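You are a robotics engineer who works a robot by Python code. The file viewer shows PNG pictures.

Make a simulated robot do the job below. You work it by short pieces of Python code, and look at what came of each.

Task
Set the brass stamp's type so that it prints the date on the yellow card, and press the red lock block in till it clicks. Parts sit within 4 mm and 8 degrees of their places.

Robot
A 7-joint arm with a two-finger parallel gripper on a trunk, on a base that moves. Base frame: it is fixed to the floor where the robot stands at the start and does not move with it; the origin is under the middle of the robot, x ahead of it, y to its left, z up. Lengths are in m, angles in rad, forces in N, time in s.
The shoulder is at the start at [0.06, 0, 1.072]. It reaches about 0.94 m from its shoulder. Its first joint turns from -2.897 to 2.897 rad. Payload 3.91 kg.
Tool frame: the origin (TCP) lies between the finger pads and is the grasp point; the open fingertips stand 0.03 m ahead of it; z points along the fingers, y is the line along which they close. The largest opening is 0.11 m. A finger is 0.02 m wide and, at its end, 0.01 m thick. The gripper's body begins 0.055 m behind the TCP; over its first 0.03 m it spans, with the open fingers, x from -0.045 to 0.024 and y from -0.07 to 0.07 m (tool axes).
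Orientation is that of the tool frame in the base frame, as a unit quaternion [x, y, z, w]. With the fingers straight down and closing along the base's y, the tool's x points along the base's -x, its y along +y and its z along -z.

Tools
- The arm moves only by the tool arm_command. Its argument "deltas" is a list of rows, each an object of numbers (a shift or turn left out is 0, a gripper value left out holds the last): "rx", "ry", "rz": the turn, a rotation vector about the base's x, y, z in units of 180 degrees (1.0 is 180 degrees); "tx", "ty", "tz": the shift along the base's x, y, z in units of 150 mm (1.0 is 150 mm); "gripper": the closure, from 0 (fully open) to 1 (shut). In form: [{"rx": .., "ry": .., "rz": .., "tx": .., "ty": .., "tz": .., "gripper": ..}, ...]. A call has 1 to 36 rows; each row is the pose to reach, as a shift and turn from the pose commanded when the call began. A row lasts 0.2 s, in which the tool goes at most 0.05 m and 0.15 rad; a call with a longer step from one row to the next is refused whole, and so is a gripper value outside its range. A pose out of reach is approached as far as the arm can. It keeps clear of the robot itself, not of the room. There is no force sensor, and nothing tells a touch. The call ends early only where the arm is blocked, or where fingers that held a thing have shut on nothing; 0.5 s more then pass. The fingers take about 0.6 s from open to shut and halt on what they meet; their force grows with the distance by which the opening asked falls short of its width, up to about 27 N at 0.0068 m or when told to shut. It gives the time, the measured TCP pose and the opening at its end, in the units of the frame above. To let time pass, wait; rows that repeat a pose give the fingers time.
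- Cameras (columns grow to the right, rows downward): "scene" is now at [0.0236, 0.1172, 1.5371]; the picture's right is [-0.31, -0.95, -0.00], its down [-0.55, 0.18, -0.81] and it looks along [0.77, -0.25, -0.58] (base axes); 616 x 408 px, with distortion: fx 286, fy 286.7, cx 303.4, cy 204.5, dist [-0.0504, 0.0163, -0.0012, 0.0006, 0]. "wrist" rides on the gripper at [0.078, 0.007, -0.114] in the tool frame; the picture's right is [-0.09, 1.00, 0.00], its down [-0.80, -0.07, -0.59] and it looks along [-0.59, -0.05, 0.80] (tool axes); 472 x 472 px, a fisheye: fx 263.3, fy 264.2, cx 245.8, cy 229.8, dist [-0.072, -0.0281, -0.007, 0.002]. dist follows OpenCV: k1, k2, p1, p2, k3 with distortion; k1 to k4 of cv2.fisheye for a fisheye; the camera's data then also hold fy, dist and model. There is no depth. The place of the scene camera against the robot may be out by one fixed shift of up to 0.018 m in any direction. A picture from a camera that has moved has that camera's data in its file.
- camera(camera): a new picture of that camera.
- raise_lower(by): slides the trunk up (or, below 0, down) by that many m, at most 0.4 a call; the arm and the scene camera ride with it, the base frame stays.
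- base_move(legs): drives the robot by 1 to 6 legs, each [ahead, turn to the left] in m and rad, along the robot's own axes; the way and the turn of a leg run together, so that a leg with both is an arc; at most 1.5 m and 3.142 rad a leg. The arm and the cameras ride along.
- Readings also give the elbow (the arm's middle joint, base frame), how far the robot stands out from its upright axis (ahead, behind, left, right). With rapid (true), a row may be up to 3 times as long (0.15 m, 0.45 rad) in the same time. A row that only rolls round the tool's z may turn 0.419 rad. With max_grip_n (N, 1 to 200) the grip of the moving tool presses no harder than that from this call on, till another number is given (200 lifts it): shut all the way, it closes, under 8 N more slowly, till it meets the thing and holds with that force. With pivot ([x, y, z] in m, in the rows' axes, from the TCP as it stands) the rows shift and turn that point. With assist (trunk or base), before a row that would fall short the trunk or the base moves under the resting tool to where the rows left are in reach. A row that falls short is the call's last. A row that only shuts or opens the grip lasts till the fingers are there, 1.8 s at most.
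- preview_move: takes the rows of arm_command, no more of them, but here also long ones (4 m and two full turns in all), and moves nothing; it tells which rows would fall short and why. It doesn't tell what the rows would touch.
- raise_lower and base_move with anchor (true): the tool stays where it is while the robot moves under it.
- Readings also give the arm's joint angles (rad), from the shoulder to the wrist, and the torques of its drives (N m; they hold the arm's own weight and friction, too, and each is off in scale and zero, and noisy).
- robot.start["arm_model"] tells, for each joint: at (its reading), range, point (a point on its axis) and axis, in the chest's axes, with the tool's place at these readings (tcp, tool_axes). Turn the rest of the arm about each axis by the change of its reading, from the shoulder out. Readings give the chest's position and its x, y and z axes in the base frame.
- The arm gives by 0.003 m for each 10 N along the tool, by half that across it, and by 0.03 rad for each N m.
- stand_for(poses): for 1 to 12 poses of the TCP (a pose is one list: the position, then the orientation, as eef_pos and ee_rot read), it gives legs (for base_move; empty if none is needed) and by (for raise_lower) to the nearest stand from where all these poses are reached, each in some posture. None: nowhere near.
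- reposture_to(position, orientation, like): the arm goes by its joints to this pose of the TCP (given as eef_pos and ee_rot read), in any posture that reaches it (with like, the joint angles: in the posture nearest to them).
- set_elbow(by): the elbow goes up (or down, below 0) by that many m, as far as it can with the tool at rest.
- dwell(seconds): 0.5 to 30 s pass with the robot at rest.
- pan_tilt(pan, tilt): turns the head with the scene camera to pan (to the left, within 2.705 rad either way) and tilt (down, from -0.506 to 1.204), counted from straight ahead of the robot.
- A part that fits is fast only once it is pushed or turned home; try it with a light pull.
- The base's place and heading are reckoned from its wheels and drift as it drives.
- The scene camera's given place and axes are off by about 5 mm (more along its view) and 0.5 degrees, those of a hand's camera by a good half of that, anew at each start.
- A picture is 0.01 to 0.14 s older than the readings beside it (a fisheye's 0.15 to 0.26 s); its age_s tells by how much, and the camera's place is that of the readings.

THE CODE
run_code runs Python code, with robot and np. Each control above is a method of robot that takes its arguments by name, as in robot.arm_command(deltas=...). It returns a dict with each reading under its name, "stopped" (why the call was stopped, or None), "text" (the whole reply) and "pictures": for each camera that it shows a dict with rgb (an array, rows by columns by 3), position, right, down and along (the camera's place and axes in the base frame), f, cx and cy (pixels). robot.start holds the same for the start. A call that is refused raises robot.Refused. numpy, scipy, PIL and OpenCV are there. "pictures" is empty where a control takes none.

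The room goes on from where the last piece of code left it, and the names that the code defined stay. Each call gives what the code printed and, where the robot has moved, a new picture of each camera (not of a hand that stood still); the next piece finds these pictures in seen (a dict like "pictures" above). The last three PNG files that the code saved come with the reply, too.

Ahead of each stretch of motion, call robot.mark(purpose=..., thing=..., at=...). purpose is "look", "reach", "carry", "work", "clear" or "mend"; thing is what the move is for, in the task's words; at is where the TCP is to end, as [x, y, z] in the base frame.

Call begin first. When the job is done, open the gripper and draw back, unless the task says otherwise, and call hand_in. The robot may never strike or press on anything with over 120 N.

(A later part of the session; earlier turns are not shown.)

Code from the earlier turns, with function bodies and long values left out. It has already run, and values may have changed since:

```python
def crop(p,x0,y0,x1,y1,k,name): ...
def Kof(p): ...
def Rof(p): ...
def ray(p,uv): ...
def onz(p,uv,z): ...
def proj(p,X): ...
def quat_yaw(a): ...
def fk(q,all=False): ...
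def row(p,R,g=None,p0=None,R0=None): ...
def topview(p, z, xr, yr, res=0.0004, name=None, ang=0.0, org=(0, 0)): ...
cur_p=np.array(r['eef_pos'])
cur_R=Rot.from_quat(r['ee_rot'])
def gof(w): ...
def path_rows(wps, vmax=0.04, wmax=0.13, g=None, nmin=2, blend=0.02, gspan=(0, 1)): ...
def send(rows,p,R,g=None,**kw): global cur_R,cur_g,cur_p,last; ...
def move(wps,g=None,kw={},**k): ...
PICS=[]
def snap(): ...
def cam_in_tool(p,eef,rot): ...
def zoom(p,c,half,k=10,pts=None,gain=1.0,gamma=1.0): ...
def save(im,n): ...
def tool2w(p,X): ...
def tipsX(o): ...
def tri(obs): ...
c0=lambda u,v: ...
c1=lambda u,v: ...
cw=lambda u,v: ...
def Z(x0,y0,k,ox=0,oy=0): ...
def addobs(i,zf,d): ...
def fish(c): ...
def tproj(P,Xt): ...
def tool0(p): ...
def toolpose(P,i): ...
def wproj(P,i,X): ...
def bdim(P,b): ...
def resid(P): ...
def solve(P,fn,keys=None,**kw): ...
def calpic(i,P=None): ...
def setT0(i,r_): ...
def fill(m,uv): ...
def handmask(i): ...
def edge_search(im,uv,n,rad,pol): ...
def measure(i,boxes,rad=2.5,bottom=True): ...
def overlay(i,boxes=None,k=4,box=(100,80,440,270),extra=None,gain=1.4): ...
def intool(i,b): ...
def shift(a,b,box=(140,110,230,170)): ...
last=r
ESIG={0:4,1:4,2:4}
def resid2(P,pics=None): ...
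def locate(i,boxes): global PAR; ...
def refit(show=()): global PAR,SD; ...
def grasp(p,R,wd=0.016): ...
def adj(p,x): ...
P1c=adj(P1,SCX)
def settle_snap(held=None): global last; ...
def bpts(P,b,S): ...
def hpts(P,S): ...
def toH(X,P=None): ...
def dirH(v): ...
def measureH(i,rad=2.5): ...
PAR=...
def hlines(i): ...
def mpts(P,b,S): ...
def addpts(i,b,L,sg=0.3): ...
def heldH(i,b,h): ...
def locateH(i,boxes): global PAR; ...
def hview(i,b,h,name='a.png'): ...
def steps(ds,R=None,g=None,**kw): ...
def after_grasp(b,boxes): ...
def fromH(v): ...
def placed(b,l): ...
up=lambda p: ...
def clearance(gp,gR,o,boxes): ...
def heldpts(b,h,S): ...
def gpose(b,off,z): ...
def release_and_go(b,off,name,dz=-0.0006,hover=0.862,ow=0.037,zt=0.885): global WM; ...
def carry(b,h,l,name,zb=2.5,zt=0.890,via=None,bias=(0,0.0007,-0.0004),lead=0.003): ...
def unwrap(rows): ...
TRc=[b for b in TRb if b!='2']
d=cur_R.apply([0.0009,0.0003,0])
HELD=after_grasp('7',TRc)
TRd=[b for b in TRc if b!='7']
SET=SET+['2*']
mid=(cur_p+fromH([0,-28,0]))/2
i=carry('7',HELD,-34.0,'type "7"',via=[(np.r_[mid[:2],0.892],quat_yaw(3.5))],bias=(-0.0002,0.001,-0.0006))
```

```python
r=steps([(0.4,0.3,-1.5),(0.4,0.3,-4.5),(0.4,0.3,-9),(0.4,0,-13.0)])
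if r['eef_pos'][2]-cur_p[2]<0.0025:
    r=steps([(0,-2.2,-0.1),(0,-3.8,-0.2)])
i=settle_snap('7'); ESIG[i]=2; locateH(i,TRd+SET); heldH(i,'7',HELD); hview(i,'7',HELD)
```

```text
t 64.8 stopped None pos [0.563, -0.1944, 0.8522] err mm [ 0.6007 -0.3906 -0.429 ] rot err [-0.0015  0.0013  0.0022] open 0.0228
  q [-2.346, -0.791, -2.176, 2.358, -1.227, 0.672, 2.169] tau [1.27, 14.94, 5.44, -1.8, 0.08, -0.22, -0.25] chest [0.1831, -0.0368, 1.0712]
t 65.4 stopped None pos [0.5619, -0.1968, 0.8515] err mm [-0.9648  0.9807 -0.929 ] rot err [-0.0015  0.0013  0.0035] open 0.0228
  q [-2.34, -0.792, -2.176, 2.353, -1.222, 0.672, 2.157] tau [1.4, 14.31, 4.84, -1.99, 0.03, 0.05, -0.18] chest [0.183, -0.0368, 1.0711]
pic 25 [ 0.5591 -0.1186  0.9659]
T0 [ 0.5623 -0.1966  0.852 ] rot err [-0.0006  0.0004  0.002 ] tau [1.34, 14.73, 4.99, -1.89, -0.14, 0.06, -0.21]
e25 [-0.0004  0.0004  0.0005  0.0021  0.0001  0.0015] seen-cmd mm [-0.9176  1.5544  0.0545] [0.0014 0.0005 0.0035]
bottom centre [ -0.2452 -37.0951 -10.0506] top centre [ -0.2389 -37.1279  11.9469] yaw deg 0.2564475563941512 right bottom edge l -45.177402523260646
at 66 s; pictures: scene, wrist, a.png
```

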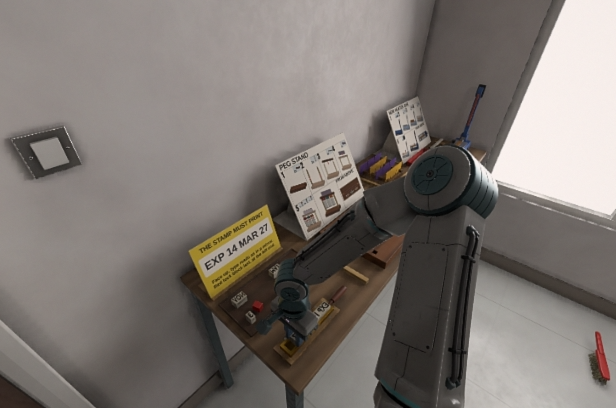

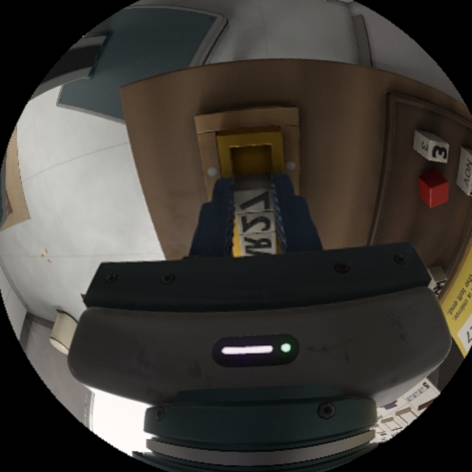

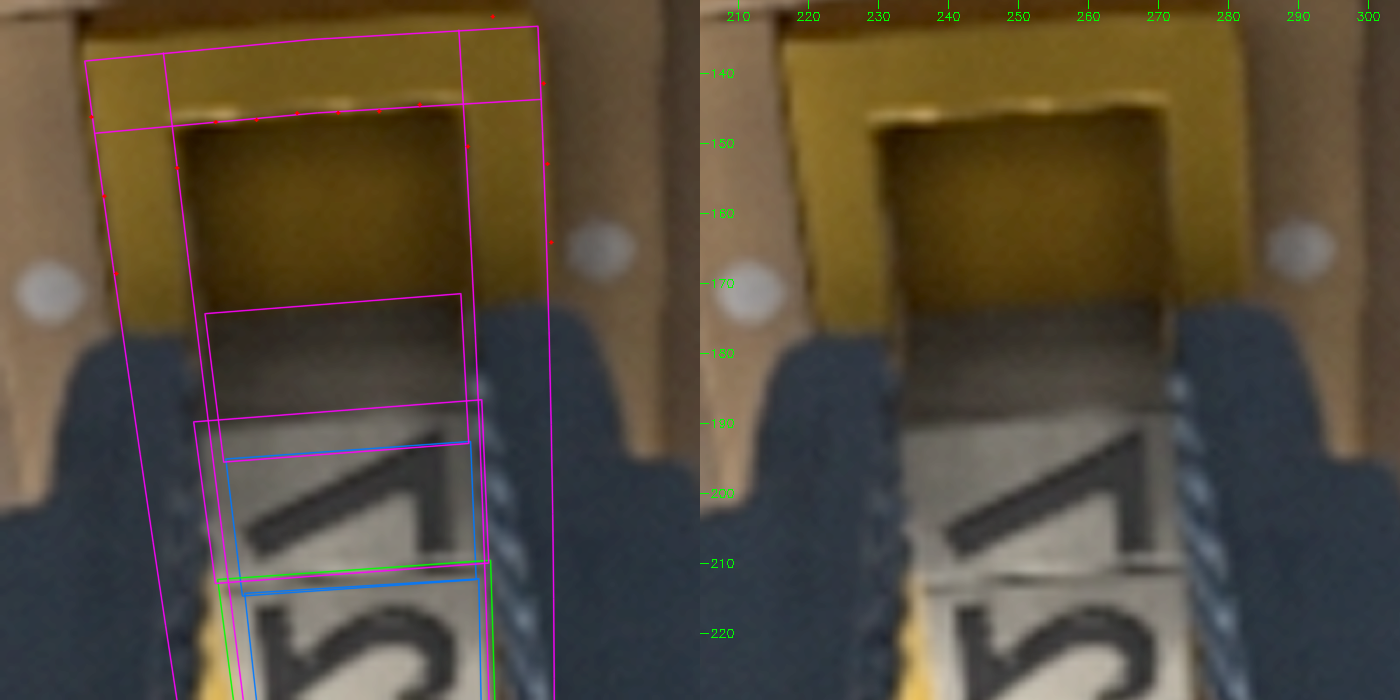

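```python
placed('7',-37.1); SET=SET+['7*']
i=release_and_go('red',0.002,('type "7"','red lock block'),dz=0.0,ow=0.035,hover=0.860)
locate(i,TRd); refit(['rdim','bred','z0','zf','H','Hd']); intool(i,'red'); print(toolpose(PAR,i)[0]-cur_p); save(overlay(i,k=3,box=(20,20,460,280)),'a.png')
clearance(cur_p,cur_R,0.035,['NOV','3','red']); save(zoom(PICS[i],(253,180),40,12,gain=1.5,gamma=.8),'b.png')
```

```text
t 66.5 stopped None pos [0.5619, -0.1969, 0.8514] err mm [-0.9648  0.8807 -1.029 ] rot err [-0.0015  0.0013  0.0022] open 0.0349
  q [-2.34, -0.792, -2.176, 2.353, -1.223, 0.674, 2.157] tau [1.0, 14.65, 5.12, -1.86, -0.04, -0.2, -0.16] chest [0.183, -0.0367, 1.0711]
every row is in reach
t 68.3 stopped None pos [0.7121, -0.182, 0.8594] err mm [ 0.3356  1.3426 -0.6   ] rot err [-0.005   0.0033  0.0027] open 0.0349
  q [-2.58, -1.014, -2.121, 1.892, -1.11, 0.946, 1.749] tau [1.41, 19.9, 7.7, -2.52, -0.16, -0.24, -0.17] chest [0.1831, -0.0368, 1.0711]
pic 26 [ 0.6856 -0.1073  0.9724]
e26 [ 0.0014 -0.0003  0.0054 -0.0006  0.0045  0.0003]
rms 0.583 3790
rdim [0.0238 0.0196 0.0201] [0.0001 0.0001 0.0001]
bred [ 0.7126 -0.1852  0.4253] [0.0003 0.0003 0.0045]
z0 [0.8039] [0.0007]
zf [0.8075] [0.0008]
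H [ 0.5583 -0.1626  0.1219  0.8178] [0.0003 0.0003 0.0017 0.0007]
Hd [0.019  0.0123 0.1816] [0.0001 0.     0.0006]
red top centre in tool mm [-2.3818 -1.3464 40.5052] angle deg -0.04644753062769915
[0.0014 0.0012 0.0045]
NOV 16.6; 3 18.5; red 5.6;
at 68 s; pictures: scene, wrist, a.png, b.png
```

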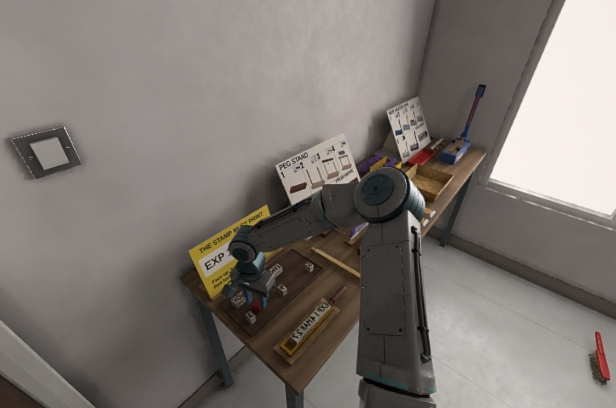

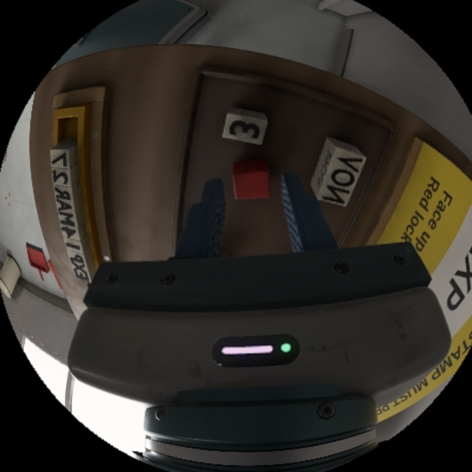

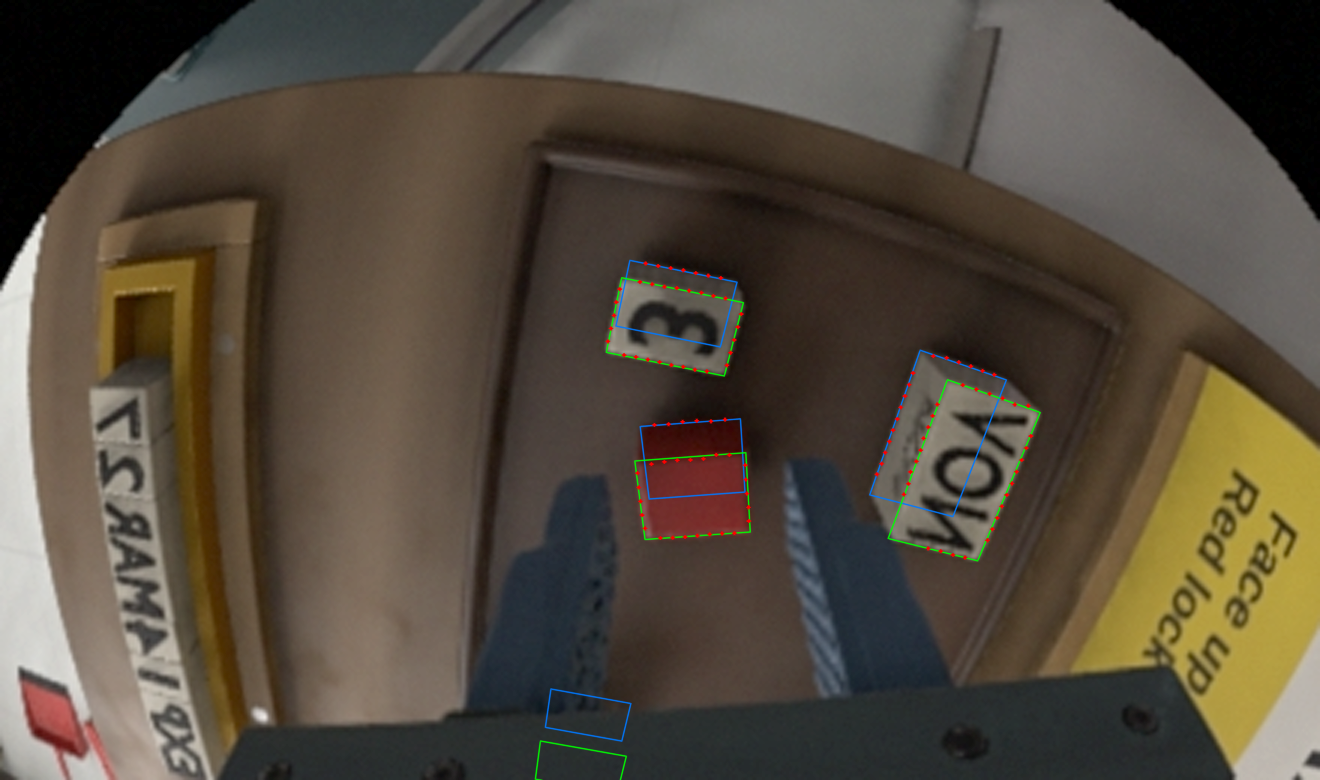

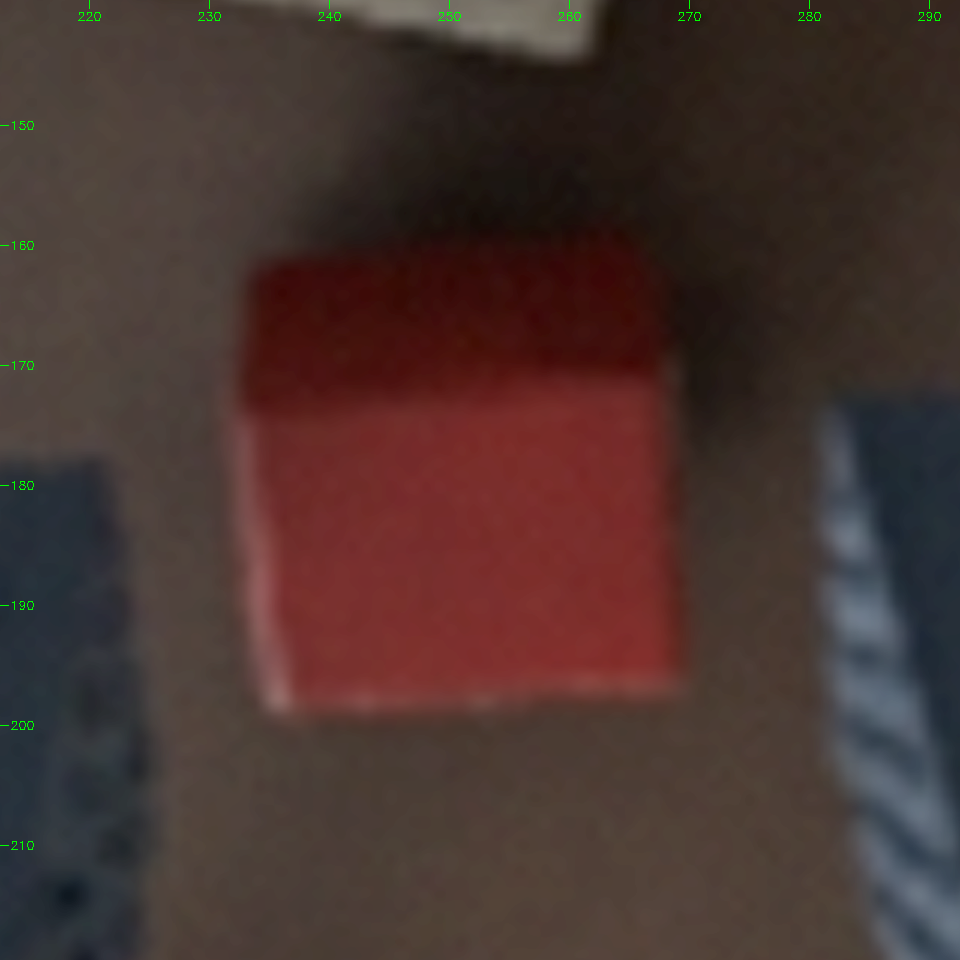

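```python
d=cur_R.apply([-0.0004,-0.0006,0])
r=grasp(np.r_[cur_p[:2]+d[:2],0.8470],cur_R); HELD=after_grasp('red',TRd); hview(len(PICS)-1,'red',HELD,'b.png')
```

```text
t 69.8 stopped None pos [0.7102, -0.1825, 0.8473] err mm [-1.1826  1.4543  0.3   ] rot err [-0.0061  0.0016  0.0027] open 0.0232
  q [-2.56, -1.065, -2.091, 1.894, -1.175, 0.974, 1.784] tau [0.63, 18.7, 7.52, -2.62, 0.02, -0.23, -0.21] chest [0.1844, -0.0376, 1.0708]
pic 27 [ 0.6844 -0.1088  0.9608]
e27 [ 0.0006 -0.0006  0.0001 -0.0003  0.0009  0.0004]
red top centre in tool mm [-1.8226  0.7477 23.467 ] angle deg -0.035210652992861746
at 70 s; pictures: scene, wrist, a.png, b.png
```

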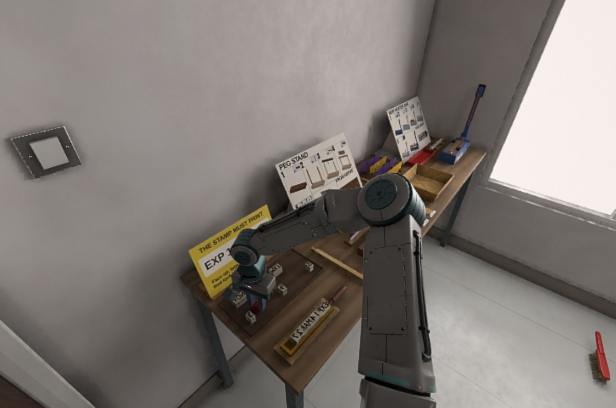

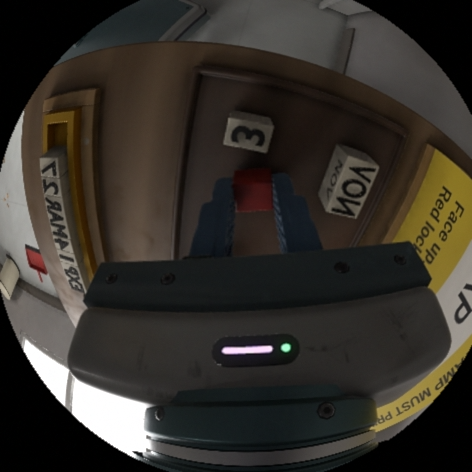

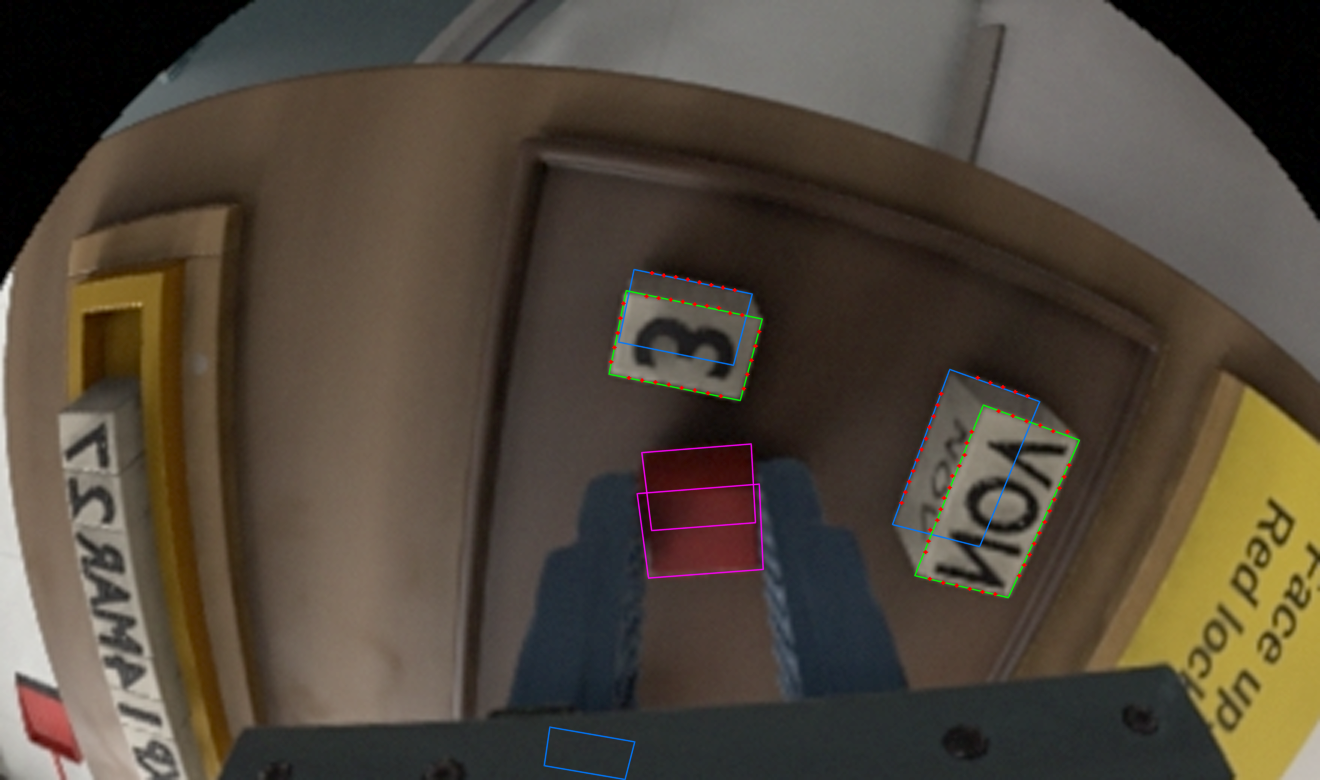

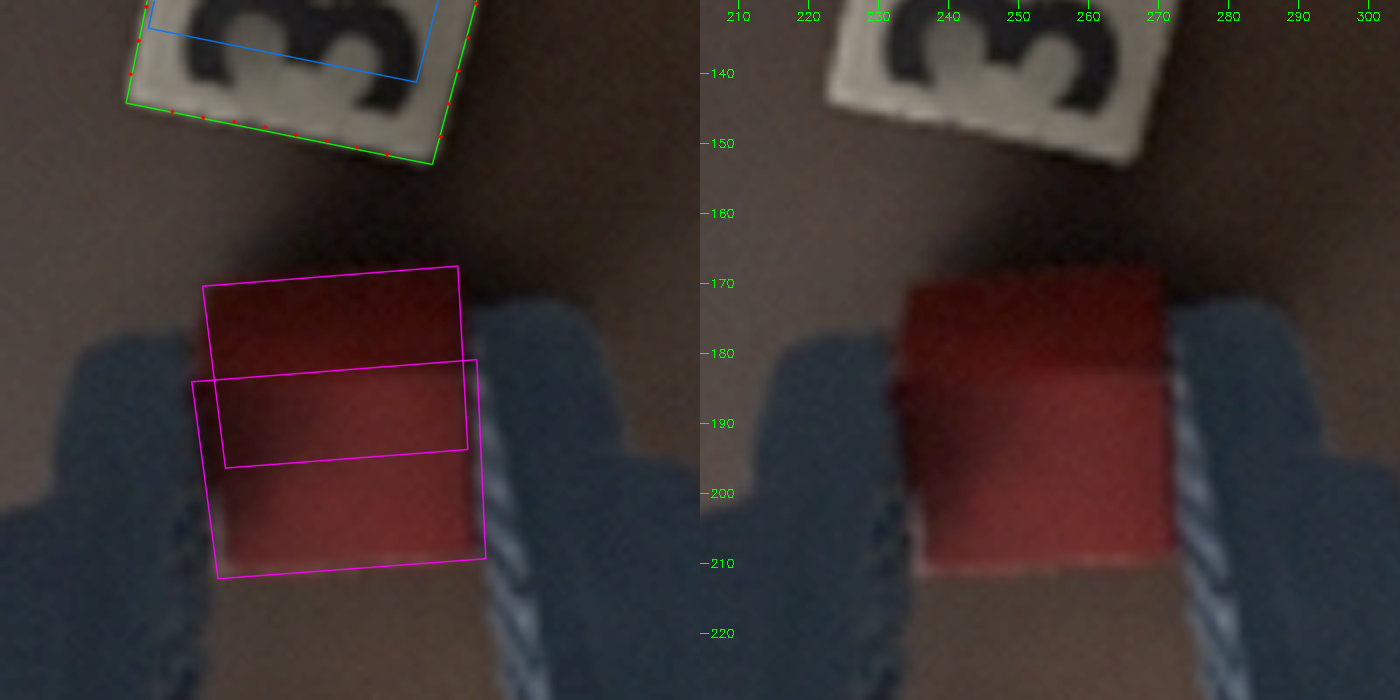

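```python
locateH(26,TRd+SET); TRe=[b for b in TRd if b!='red']; locateH(27,TRe+SET); refit(['H','Hd','zf'])
print('7',toH(bpts(PAR,'7*',[(1,1,1),(-1,1,1)]))*1000)
i=carry('red',HELD,-16.5,'red lock block',zb=2.5,bias=(-0.0003,0.0005,-0.0004))
locateH(i,TRe+SET); heldH(i,'red',HELD); hview(i,'red',HELD)
```

```text
e26 [ 0.0013 -0.0006  0.0051  0.0062  0.0027 -0.0001] seen-cmd mm [1.2555 0.7405 4.1515] [0.0019 0.0053 0.001 ]
e27 [ 0.0005 -0.0007 -0.0001  0.0041 -0.0008 -0.0009] seen-cmd mm [-0.2656  0.1651  0.2267] [-0.0015  0.0009 -0.0001]
rms 0.591 3967
H [ 0.5582 -0.1625  0.1221  0.8177] [0.0003 0.0003 0.0017 0.0007]
Hd [0.019  0.0123 0.1817] [0.     0.     0.0006]
zf [0.8079] [0.0007]
7 [[ 12.0575 -29.6388  12.1641]
 [-12.113  -29.7589  12.1641]]
t 72.0 stopped None pos [0.5594, -0.1769, 0.8645] err mm [-0.8094  0.7169  0.3756] rot err [ 0.0015 -0.0013 -0.0043] open 0.0232
  q [-2.314, -0.801, -2.08, 2.386, -1.232, 0.728, 2.232] tau [1.28, 14.12, 5.48, -1.92, -0.13, -0.32, -0.05] chest [0.1843, -0.0376, 1.0707]
pic 28 [ 0.5563 -0.0983  0.977 ]
T0 [ 0.5594 -0.1767  0.8641] rot err [-0.0017 -0.     -0.0032] tau [1.29, 14.57, 5.82, -2.01, 0.05, -0.15, -0.12]
e28 [-0.0001 -0.      0.0006 -0.0001 -0.0001  0.0017] seen-cmd mm [-0.8752  0.9088  0.5621] [-0.0017 -0.0001 -0.0015]
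bottom centre [ -0.5289 -16.0999   3.4654] top centre [ -0.5266 -16.0651  23.5267] yaw deg -0.02913673207771189 right bottom edge l -25.904316882713662
at 73 s; pictures: scene, wrist, a.png
```

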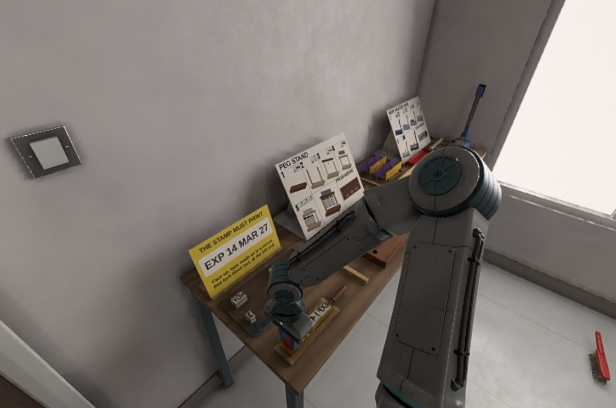

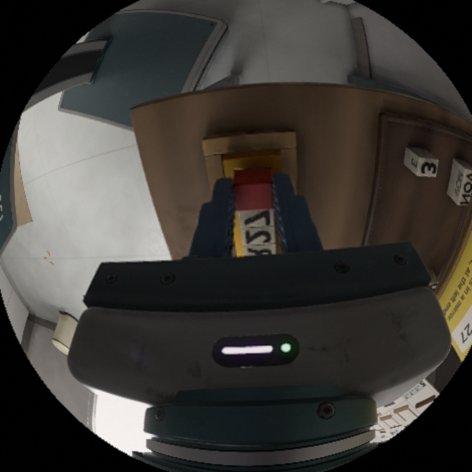

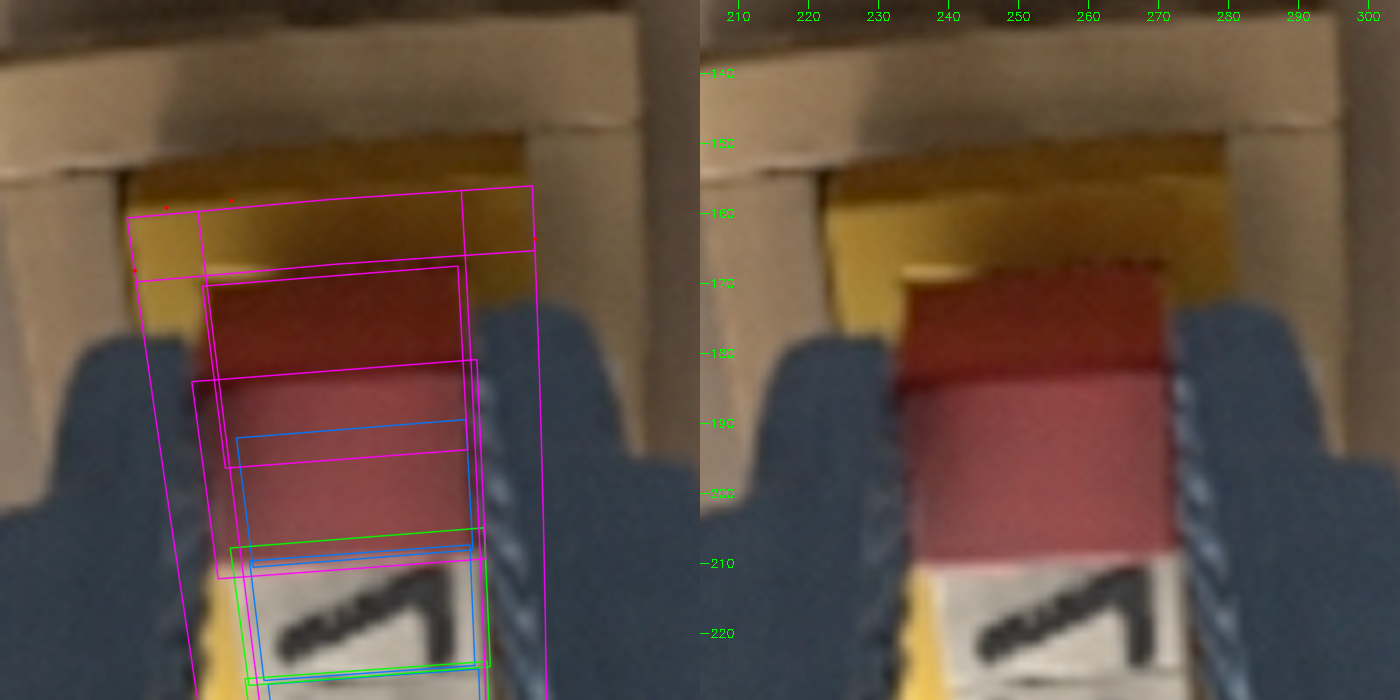

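```python
HELD[0]=-0.0016
robot.mark(purpose="work",thing='red lock block',at=[float(cur_p[0]),float(cur_p[1]-0.002),0.851])
r=steps([(0.45,-2.3,-0.7),(0.45,-2.3,-3.5),(0.45,-2.3,-8)])
if r['eef_pos'][2]-cur_p[2]<0.0022:
    r=steps([(0,0,-3),(0,0,-5.5)])
i=settle_snap('red'); ESIG[i]=4; locateH(i,TRe+SET); heldH(i,'red',HELD); hview(i,'red',HELD)
```

```text
t 73.5 stopped None pos [0.561, -0.178, 0.8551] err mm [ 0.0637  1.8449 -1.0244] rot err [-0.0028 -0.0002 -0.0015] open 0.0232
  q [-2.332, -0.82, -2.108, 2.379, -1.262, 0.721, 2.248] tau [1.1, 14.76, 6.2, -2.59, -0.05, -0.23, -0.26] chest [0.1845, -0.0376, 1.0707]
t 74.2 stopped None pos [0.5606, -0.178, 0.8518] err mm [-0.3363  1.8449  1.1756] rot err [-0.003   0.0026 -0.0015] open 0.0232
  q [-2.34, -0.827, -2.121, 2.379, -1.276, 0.717, 2.26] tau [1.54, 14.84, 4.03, -1.92, -0.14, 0.11, -0.16] chest [0.1845, -0.0373, 1.0708]
pic 29 [ 0.5573 -0.0993  0.9648]
T0 [ 0.5603 -0.1783  0.8513] rot err [-0.0022  0.0023 -0.0052] tau [1.64, 14.33, 3.8, -2.14, -0.25, 0.1, -0.14]
e29 [ 0.0002  0.0007  0.0006 -0.0006  0.002   0.0018] seen-cmd mm [-0.4933  2.2238  1.2658] [-0.0028  0.0043 -0.0034]
bottom centre [  0.2624 -16.9411  -9.3304] top centre [  0.3546 -16.896   10.7307] yaw deg -0.1388326563160689 right bottom edge l -26.745459775069378
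at 75 s; pictures: scene, wrist, a.png
```

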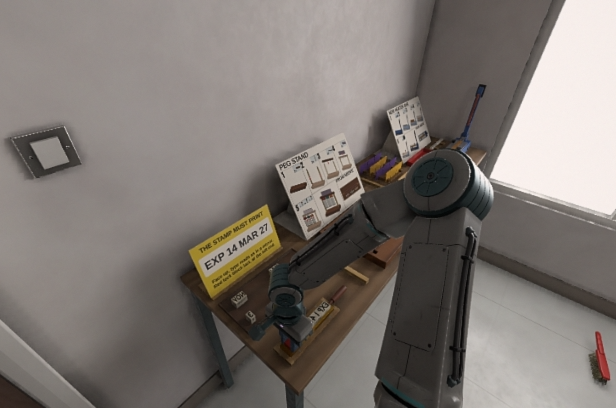

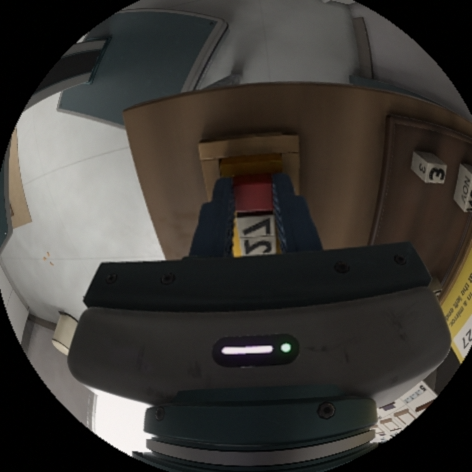

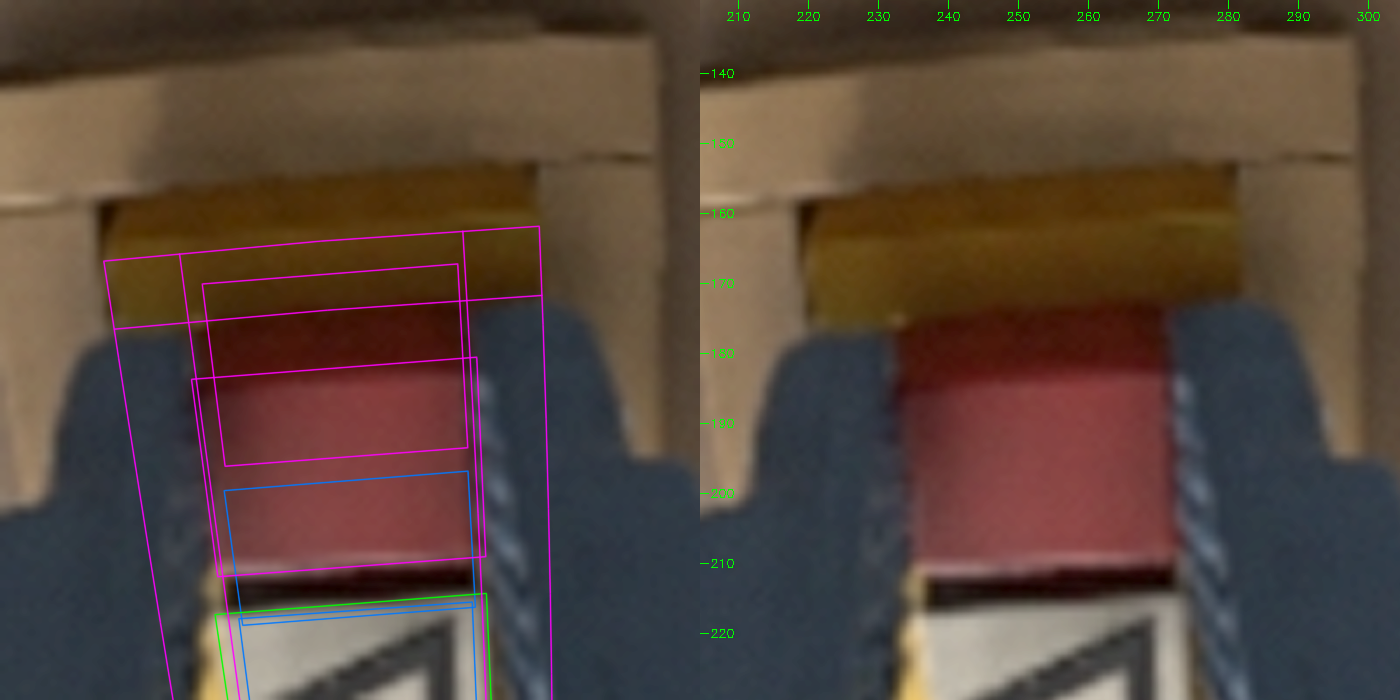

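```python
def force(r_,tau0):
    q=np.array(r_['joint angles']); J=np.stack([(fk(q+1e-5*np.eye(7)[k])[0]-fk(q)[0])/1e-5 for k in range(7)],1); J=np.array(r_['chest axes']).T@J
    return np.linalg.lstsq(J.T,np.array(r_['joint torques'])-tau0,rcond=None)[0]
TAU0=np.array([1.2,14.5,5.8,-2.15,-0.05,-0.2,-0.15]); P_IN=cur_p.copy()
print('force before',force(last,TAU0))
r=steps([(0,0.4,-2.5),(0,0.6,-5),(0,0.6,-7.5)])
i=settle_snap('red'); ESIG[i]=6; print('force',force(last,TAU0)); locateH(i,TRe+SET); heldH(i,'red',HELD); hview(i,'red',HELD)
```

```text
force before [-0.47   -2.5196 -4.4018]
t 75.5 stopped None pos [0.5606, -0.1779, 0.8516] err mm [-0.2632  1.3494  8.4756] rot err [-0.0055 -0.0032 -0.0056] open 0.0232
  q [-2.346, -0.827, -2.124, 2.379, -1.286, 0.716, 2.271] tau [0.43, 8.65, 0.71, 0.61, -0.05, -0.54, -0.19] chest [0.183, -0.0377, 1.0703]
pic 30 [ 0.5571 -0.0986  0.9653]
T0 [ 0.5605 -0.1779  0.8494] rot err [-0.0048 -0.0028 -0.0048] tau [0.77, 9.09, 0.9, 0.46, 0.01, -0.53, -0.24]
force [ -0.0955   0.6122 -24.894 ]
e30 [ 0.0001  0.0005  0.0022 -0.0019  0.0019  0.0005] seen-cmd mm [-0.2419  1.7795  8.4878] [-0.0067 -0.0008 -0.0042]
bottom centre [  0.6561 -17.0085  -9.6005] top centre [  0.6563 -16.8732  10.4605] yaw deg -0.18613814464360567 right bottom edge l -26.812693120924337
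at 76 s; pictures: scene, wrist, a.png
```

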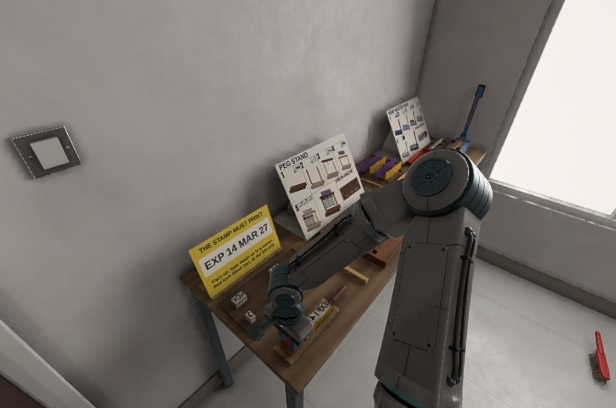

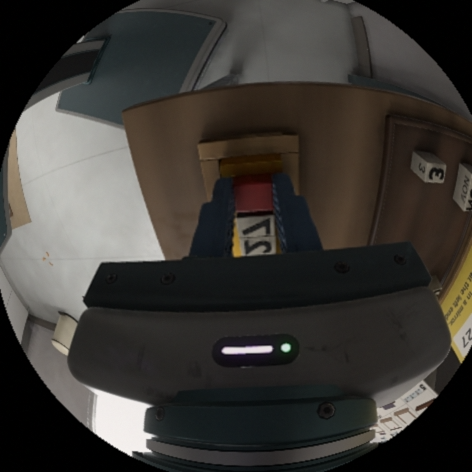

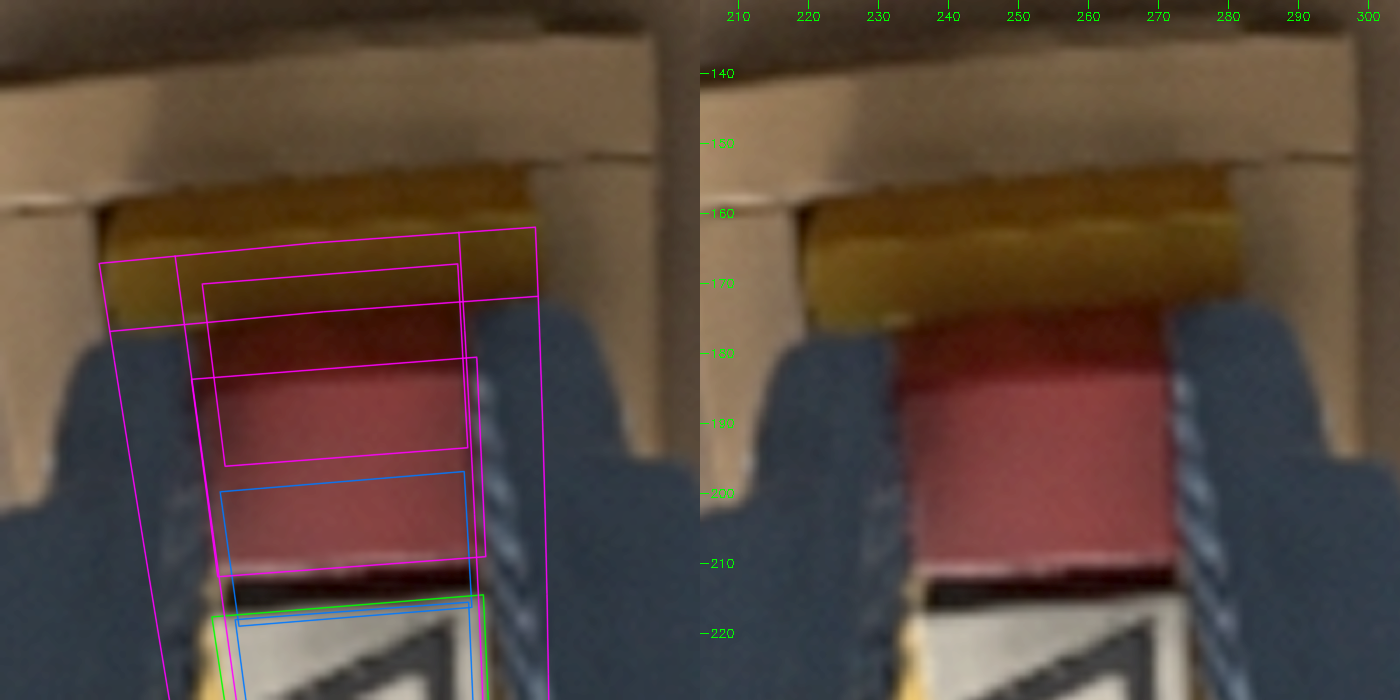

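```python
r=steps([(0,0.3,5),(0,0.6,9),(0,0.6,10.9)])
i=settle_snap('red'); ESIG[i]=6; print('force',force(last,TAU0)); locateH(i,TRe+SET); heldH(i,'red',HELD); hview(i,'red',HELD)
```

```text
t 76.8 stopped None pos [0.5605, -0.1768, 0.8533] err mm [-0.2901  1.8539 -0.7244] rot err [-0.0041 -0.0017 -0.0028] open 0.0232
  q [-2.335, -0.82, -2.114, 2.384, -1.274, 0.716, 2.262] tau [1.1, 13.77, 6.06, -1.84, 0.06, -0.11, -0.14] chest [0.1833, -0.0376, 1.0703]
pic 31 [ 0.5567 -0.0998  0.9682]
T0 [ 0.5602 -0.1777  0.8539] rot err [-0.0009 -0.0002 -0.0031] tau [1.63, 13.6, 5.16, -1.47, -0.06, -0.2, -0.18]
force [-0.7838 -0.0699 -3.2592]
e31 [ 0.0002 -0.0004  0.0004 -0.0043  0.0025  0.0054] seen-cmd mm [-0.3421  0.6469  0.2713] [-0.0052  0.0022  0.0024]
bottom centre [  0.3055 -17.4401  -6.9204] top centre [  0.3627 -17.3415  13.1407] yaw deg 0.1935846297303218 right bottom edge l -27.2443015175789
at 77 s; pictures: scene, wrist, a.png
```

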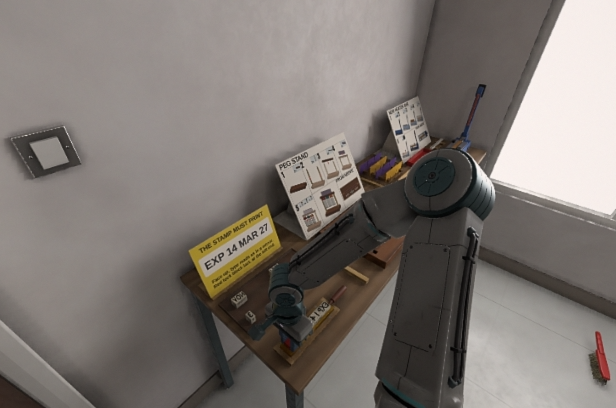

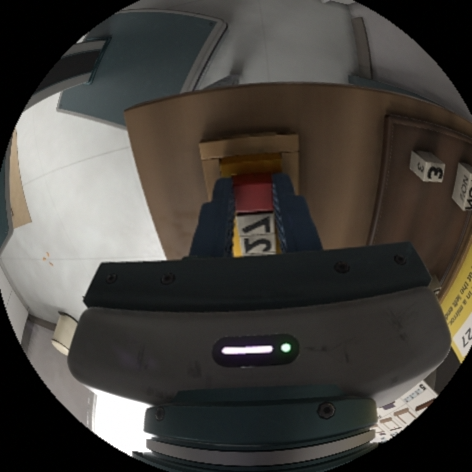

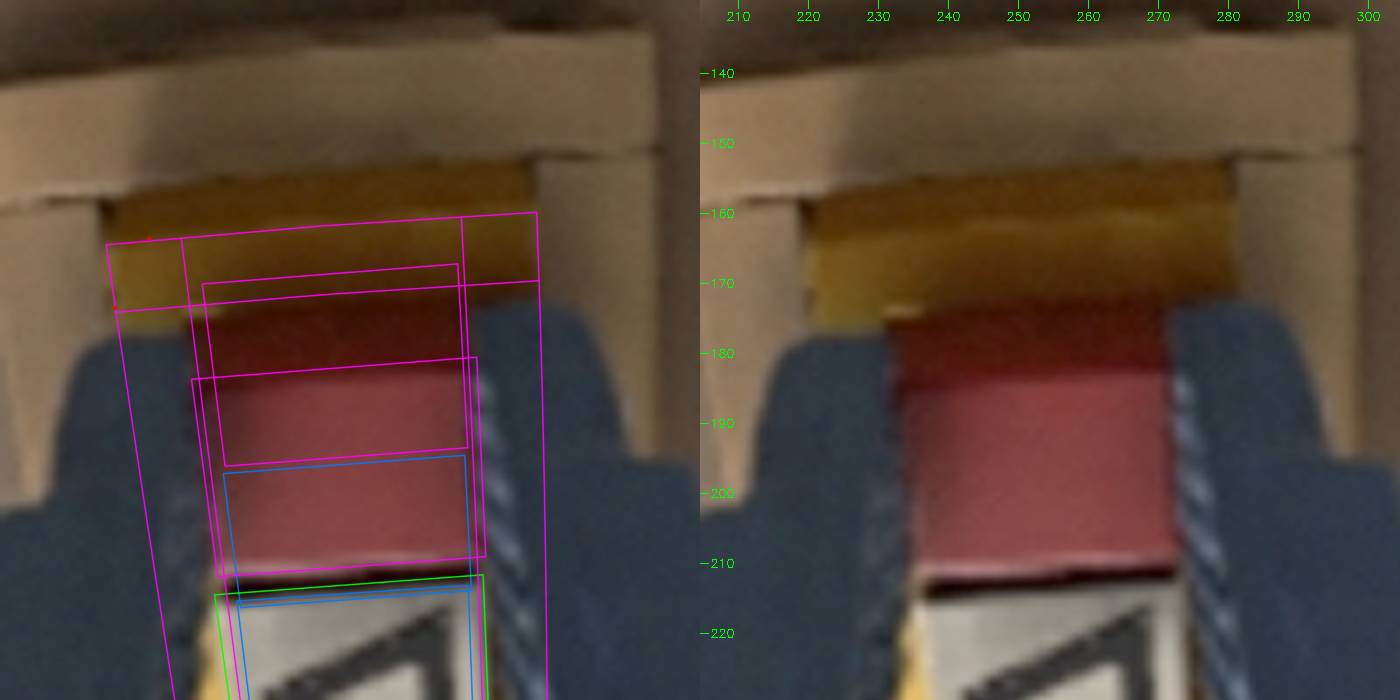

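```python
robot.mark(purpose="work",thing='red lock block',at=[float(cur_p[0]),float(cur_p[1]),0.851])
r=steps([(0,-0.3,8),(0,-0.3,17),(0,-0.3,22),(-0.1,-0.9,15),(-0.1,-0.9,10)])
i=settle_snap('red'); print('force',force(last,TAU0)); locateH(i,TRe+SET); heldH(i,'red',HELD); hview(i,'red',HELD)
```

```text
t 78.7 stopped None pos [0.562, -0.1786, 0.8636] err mm [ 1.1995  0.9594 -0.4244] rot err [-0.0015  0.0013 -0.0028] open 0.0232
  q [-2.311, -0.805, -2.08, 2.382, -1.232, 0.73, 2.225] tau [0.76, 14.5, 5.37, -1.81, 0.0, -0.25, -0.08] chest [0.1834, -0.0376, 1.0704]
pic 32 [ 0.5574 -0.1001  0.9774]
T0 [ 0.5606 -0.1787  0.8639] rot err [-0.0016 -0.0002 -0.0037] tau [0.95, 14.23, 5.55, -2.06, -0.07, -0.21, -0.13]
force [ 0.2671  0.2136 -1.4794]
e32 [-0.0004 -0.      0.0003 -0.0001  0.      0.0018] seen-cmd mm [-0.638   0.7895  0.229 ] [-0.0017 -0.0002 -0.0019]
bottom centre [  0.0459 -18.0226   3.0318] top centre [  0.0462 -17.9887  23.0931] yaw deg -0.05111752012381935 right bottom edge l -27.82701256191964
at 79 s; pictures: scene, wrist, a.png
```

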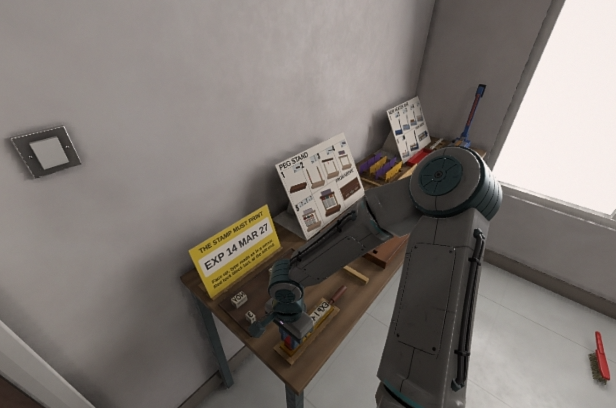

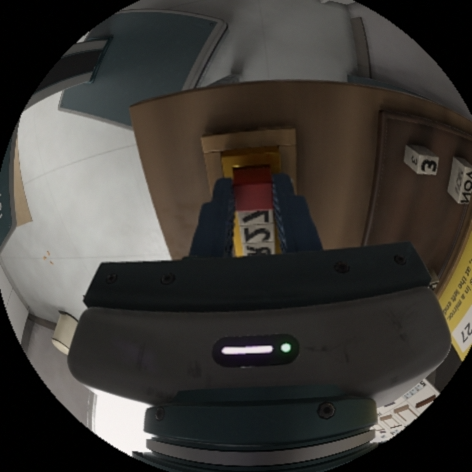

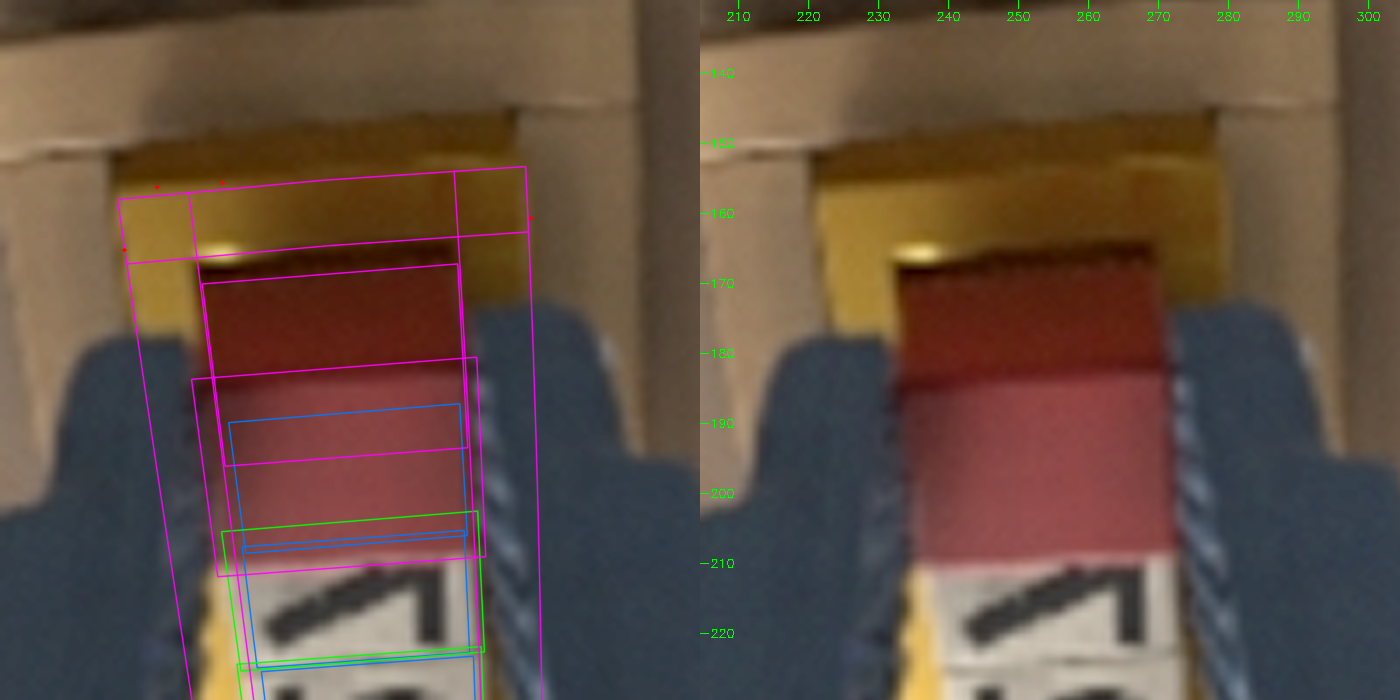

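```python
TAU0=np.array([1.1,14.35,5.7,-2.0,-0.02,-0.21,-0.14])
r=steps([(0,0,-4),(0,0,-8),(0,0,-11)]); print('force',force(last,TAU0))
i=settle_snap('red'); ESIG[i]=3; print('force',force(last,TAU0)); locateH(i,TRe+SET); heldH(i,'red',HELD); hview(i,'red',HELD)
```

```text
t 80.0 stopped None pos [0.5619, -0.1783, 0.8535] err mm [1.0995 1.2594 0.4756] rot err [ 0.0013  0.0015 -0.0028] open 0.0232
  q [-2.332, -0.824, -2.114, 2.381, -1.272, 0.717, 2.253] tau [1.19, 14.82, 4.92, -2.59, -0.11, -0.14, -0.2] chest [0.1834, -0.0375, 1.0704]
force [ 0.5533 -1.6331 -0.7818]
pic 33 [ 0.5571 -0.1002  0.9674]
T0 [ 0.5605 -0.1786  0.8534] rot err [ 0.0007  0.0002 -0.0025] tau [1.63, 14.76, 5.14, -2.13, -0.04, 0.05, -0.18]
force [-0.7093 -1.5287  0.4335]
e33 [-0.0001 -0.0004  0.0003 -0.0011  0.0015  0.0034] seen-cmd mm [-0.3734  0.5402  0.6378] [-0.0004  0.0017  0.0009]
bottom centre [  0.2089 -18.2372  -7.562 ] top centre [  0.2432 -18.2331  12.4994] yaw deg 0.10887567987235211 right bottom edge l -28.041606662173333
at 81 s; pictures: scene, wrist, a.png
```

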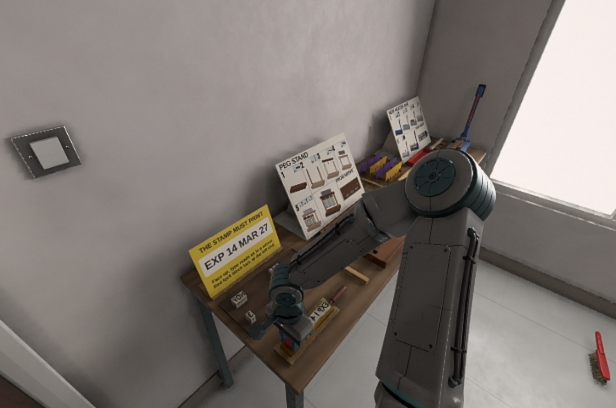

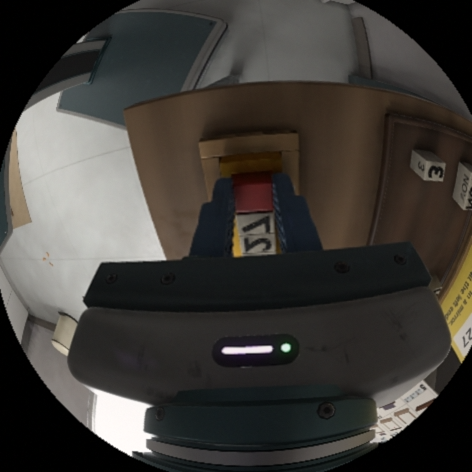

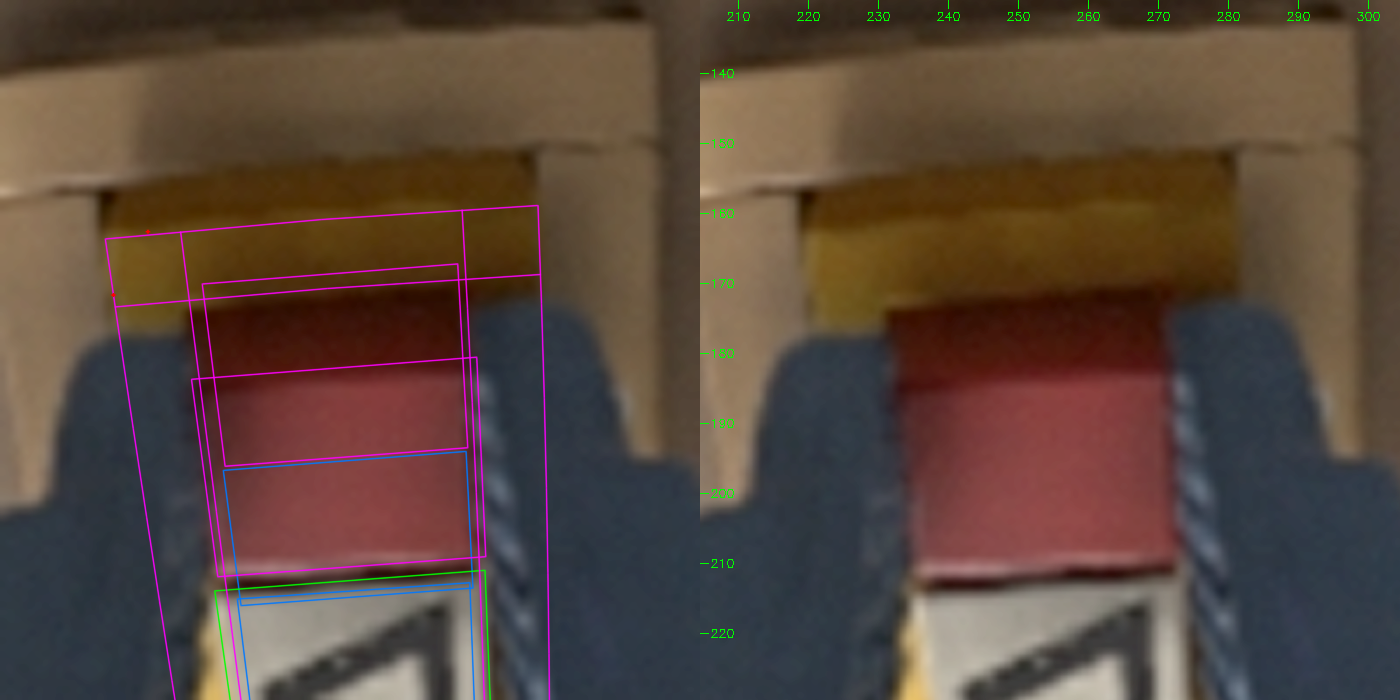

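```python
P_33=cur_p.copy()
r=steps([(0,0,-3),(0,0,-7),(0,0,-11),(0,0,-13.5)]); print('force',force(last,TAU0))
i=settle_snap('red'); ESIG[i]=8; print('force',force(last,TAU0)); locateH(i,TRe+SET); heldH(i,'red',HELD); hview(i,'red',HELD)
```

```text
t 81.7 stopped None pos [0.56, -0.1777, 0.8488] err mm [-0.8005  1.8594  9.2756] rot err [-0.0015  0.0013 -0.0015] open 0.0233
  q [-2.346, -0.836, -2.129, 2.377, -1.292, 0.716, 2.267] tau [1.34, 7.86, -0.4, 0.07, -0.3, -0.13, -0.16] chest [0.1831, -0.037, 1.0712]
force [  1.039   -1.3385 -30.7698]
pic 34 [ 0.5565 -0.1001  0.9635]
T0 [ 0.5603 -0.1785  0.8467] rot err [-0.0004 -0.     -0.001 ] tau [1.59, 8.96, -0.82, 0.17, -0.43, -0.16, -0.17]
force [ -0.214   -2.5023 -28.0446]
e34 [ 0.0007 -0.0004  0.0023 -0.0009  0.0038  0.0056] seen-cmd mm [0.2258 0.6895 9.4779] [-0.0013  0.0037  0.0046]
bottom centre [  0.7348 -18.1889 -12.2208] top centre [  0.8119 -18.1723   7.8404] yaw deg 0.31991237054278987 right bottom edge l -27.99316469229962
at 82 s; pictures: scene, wrist, a.png
```

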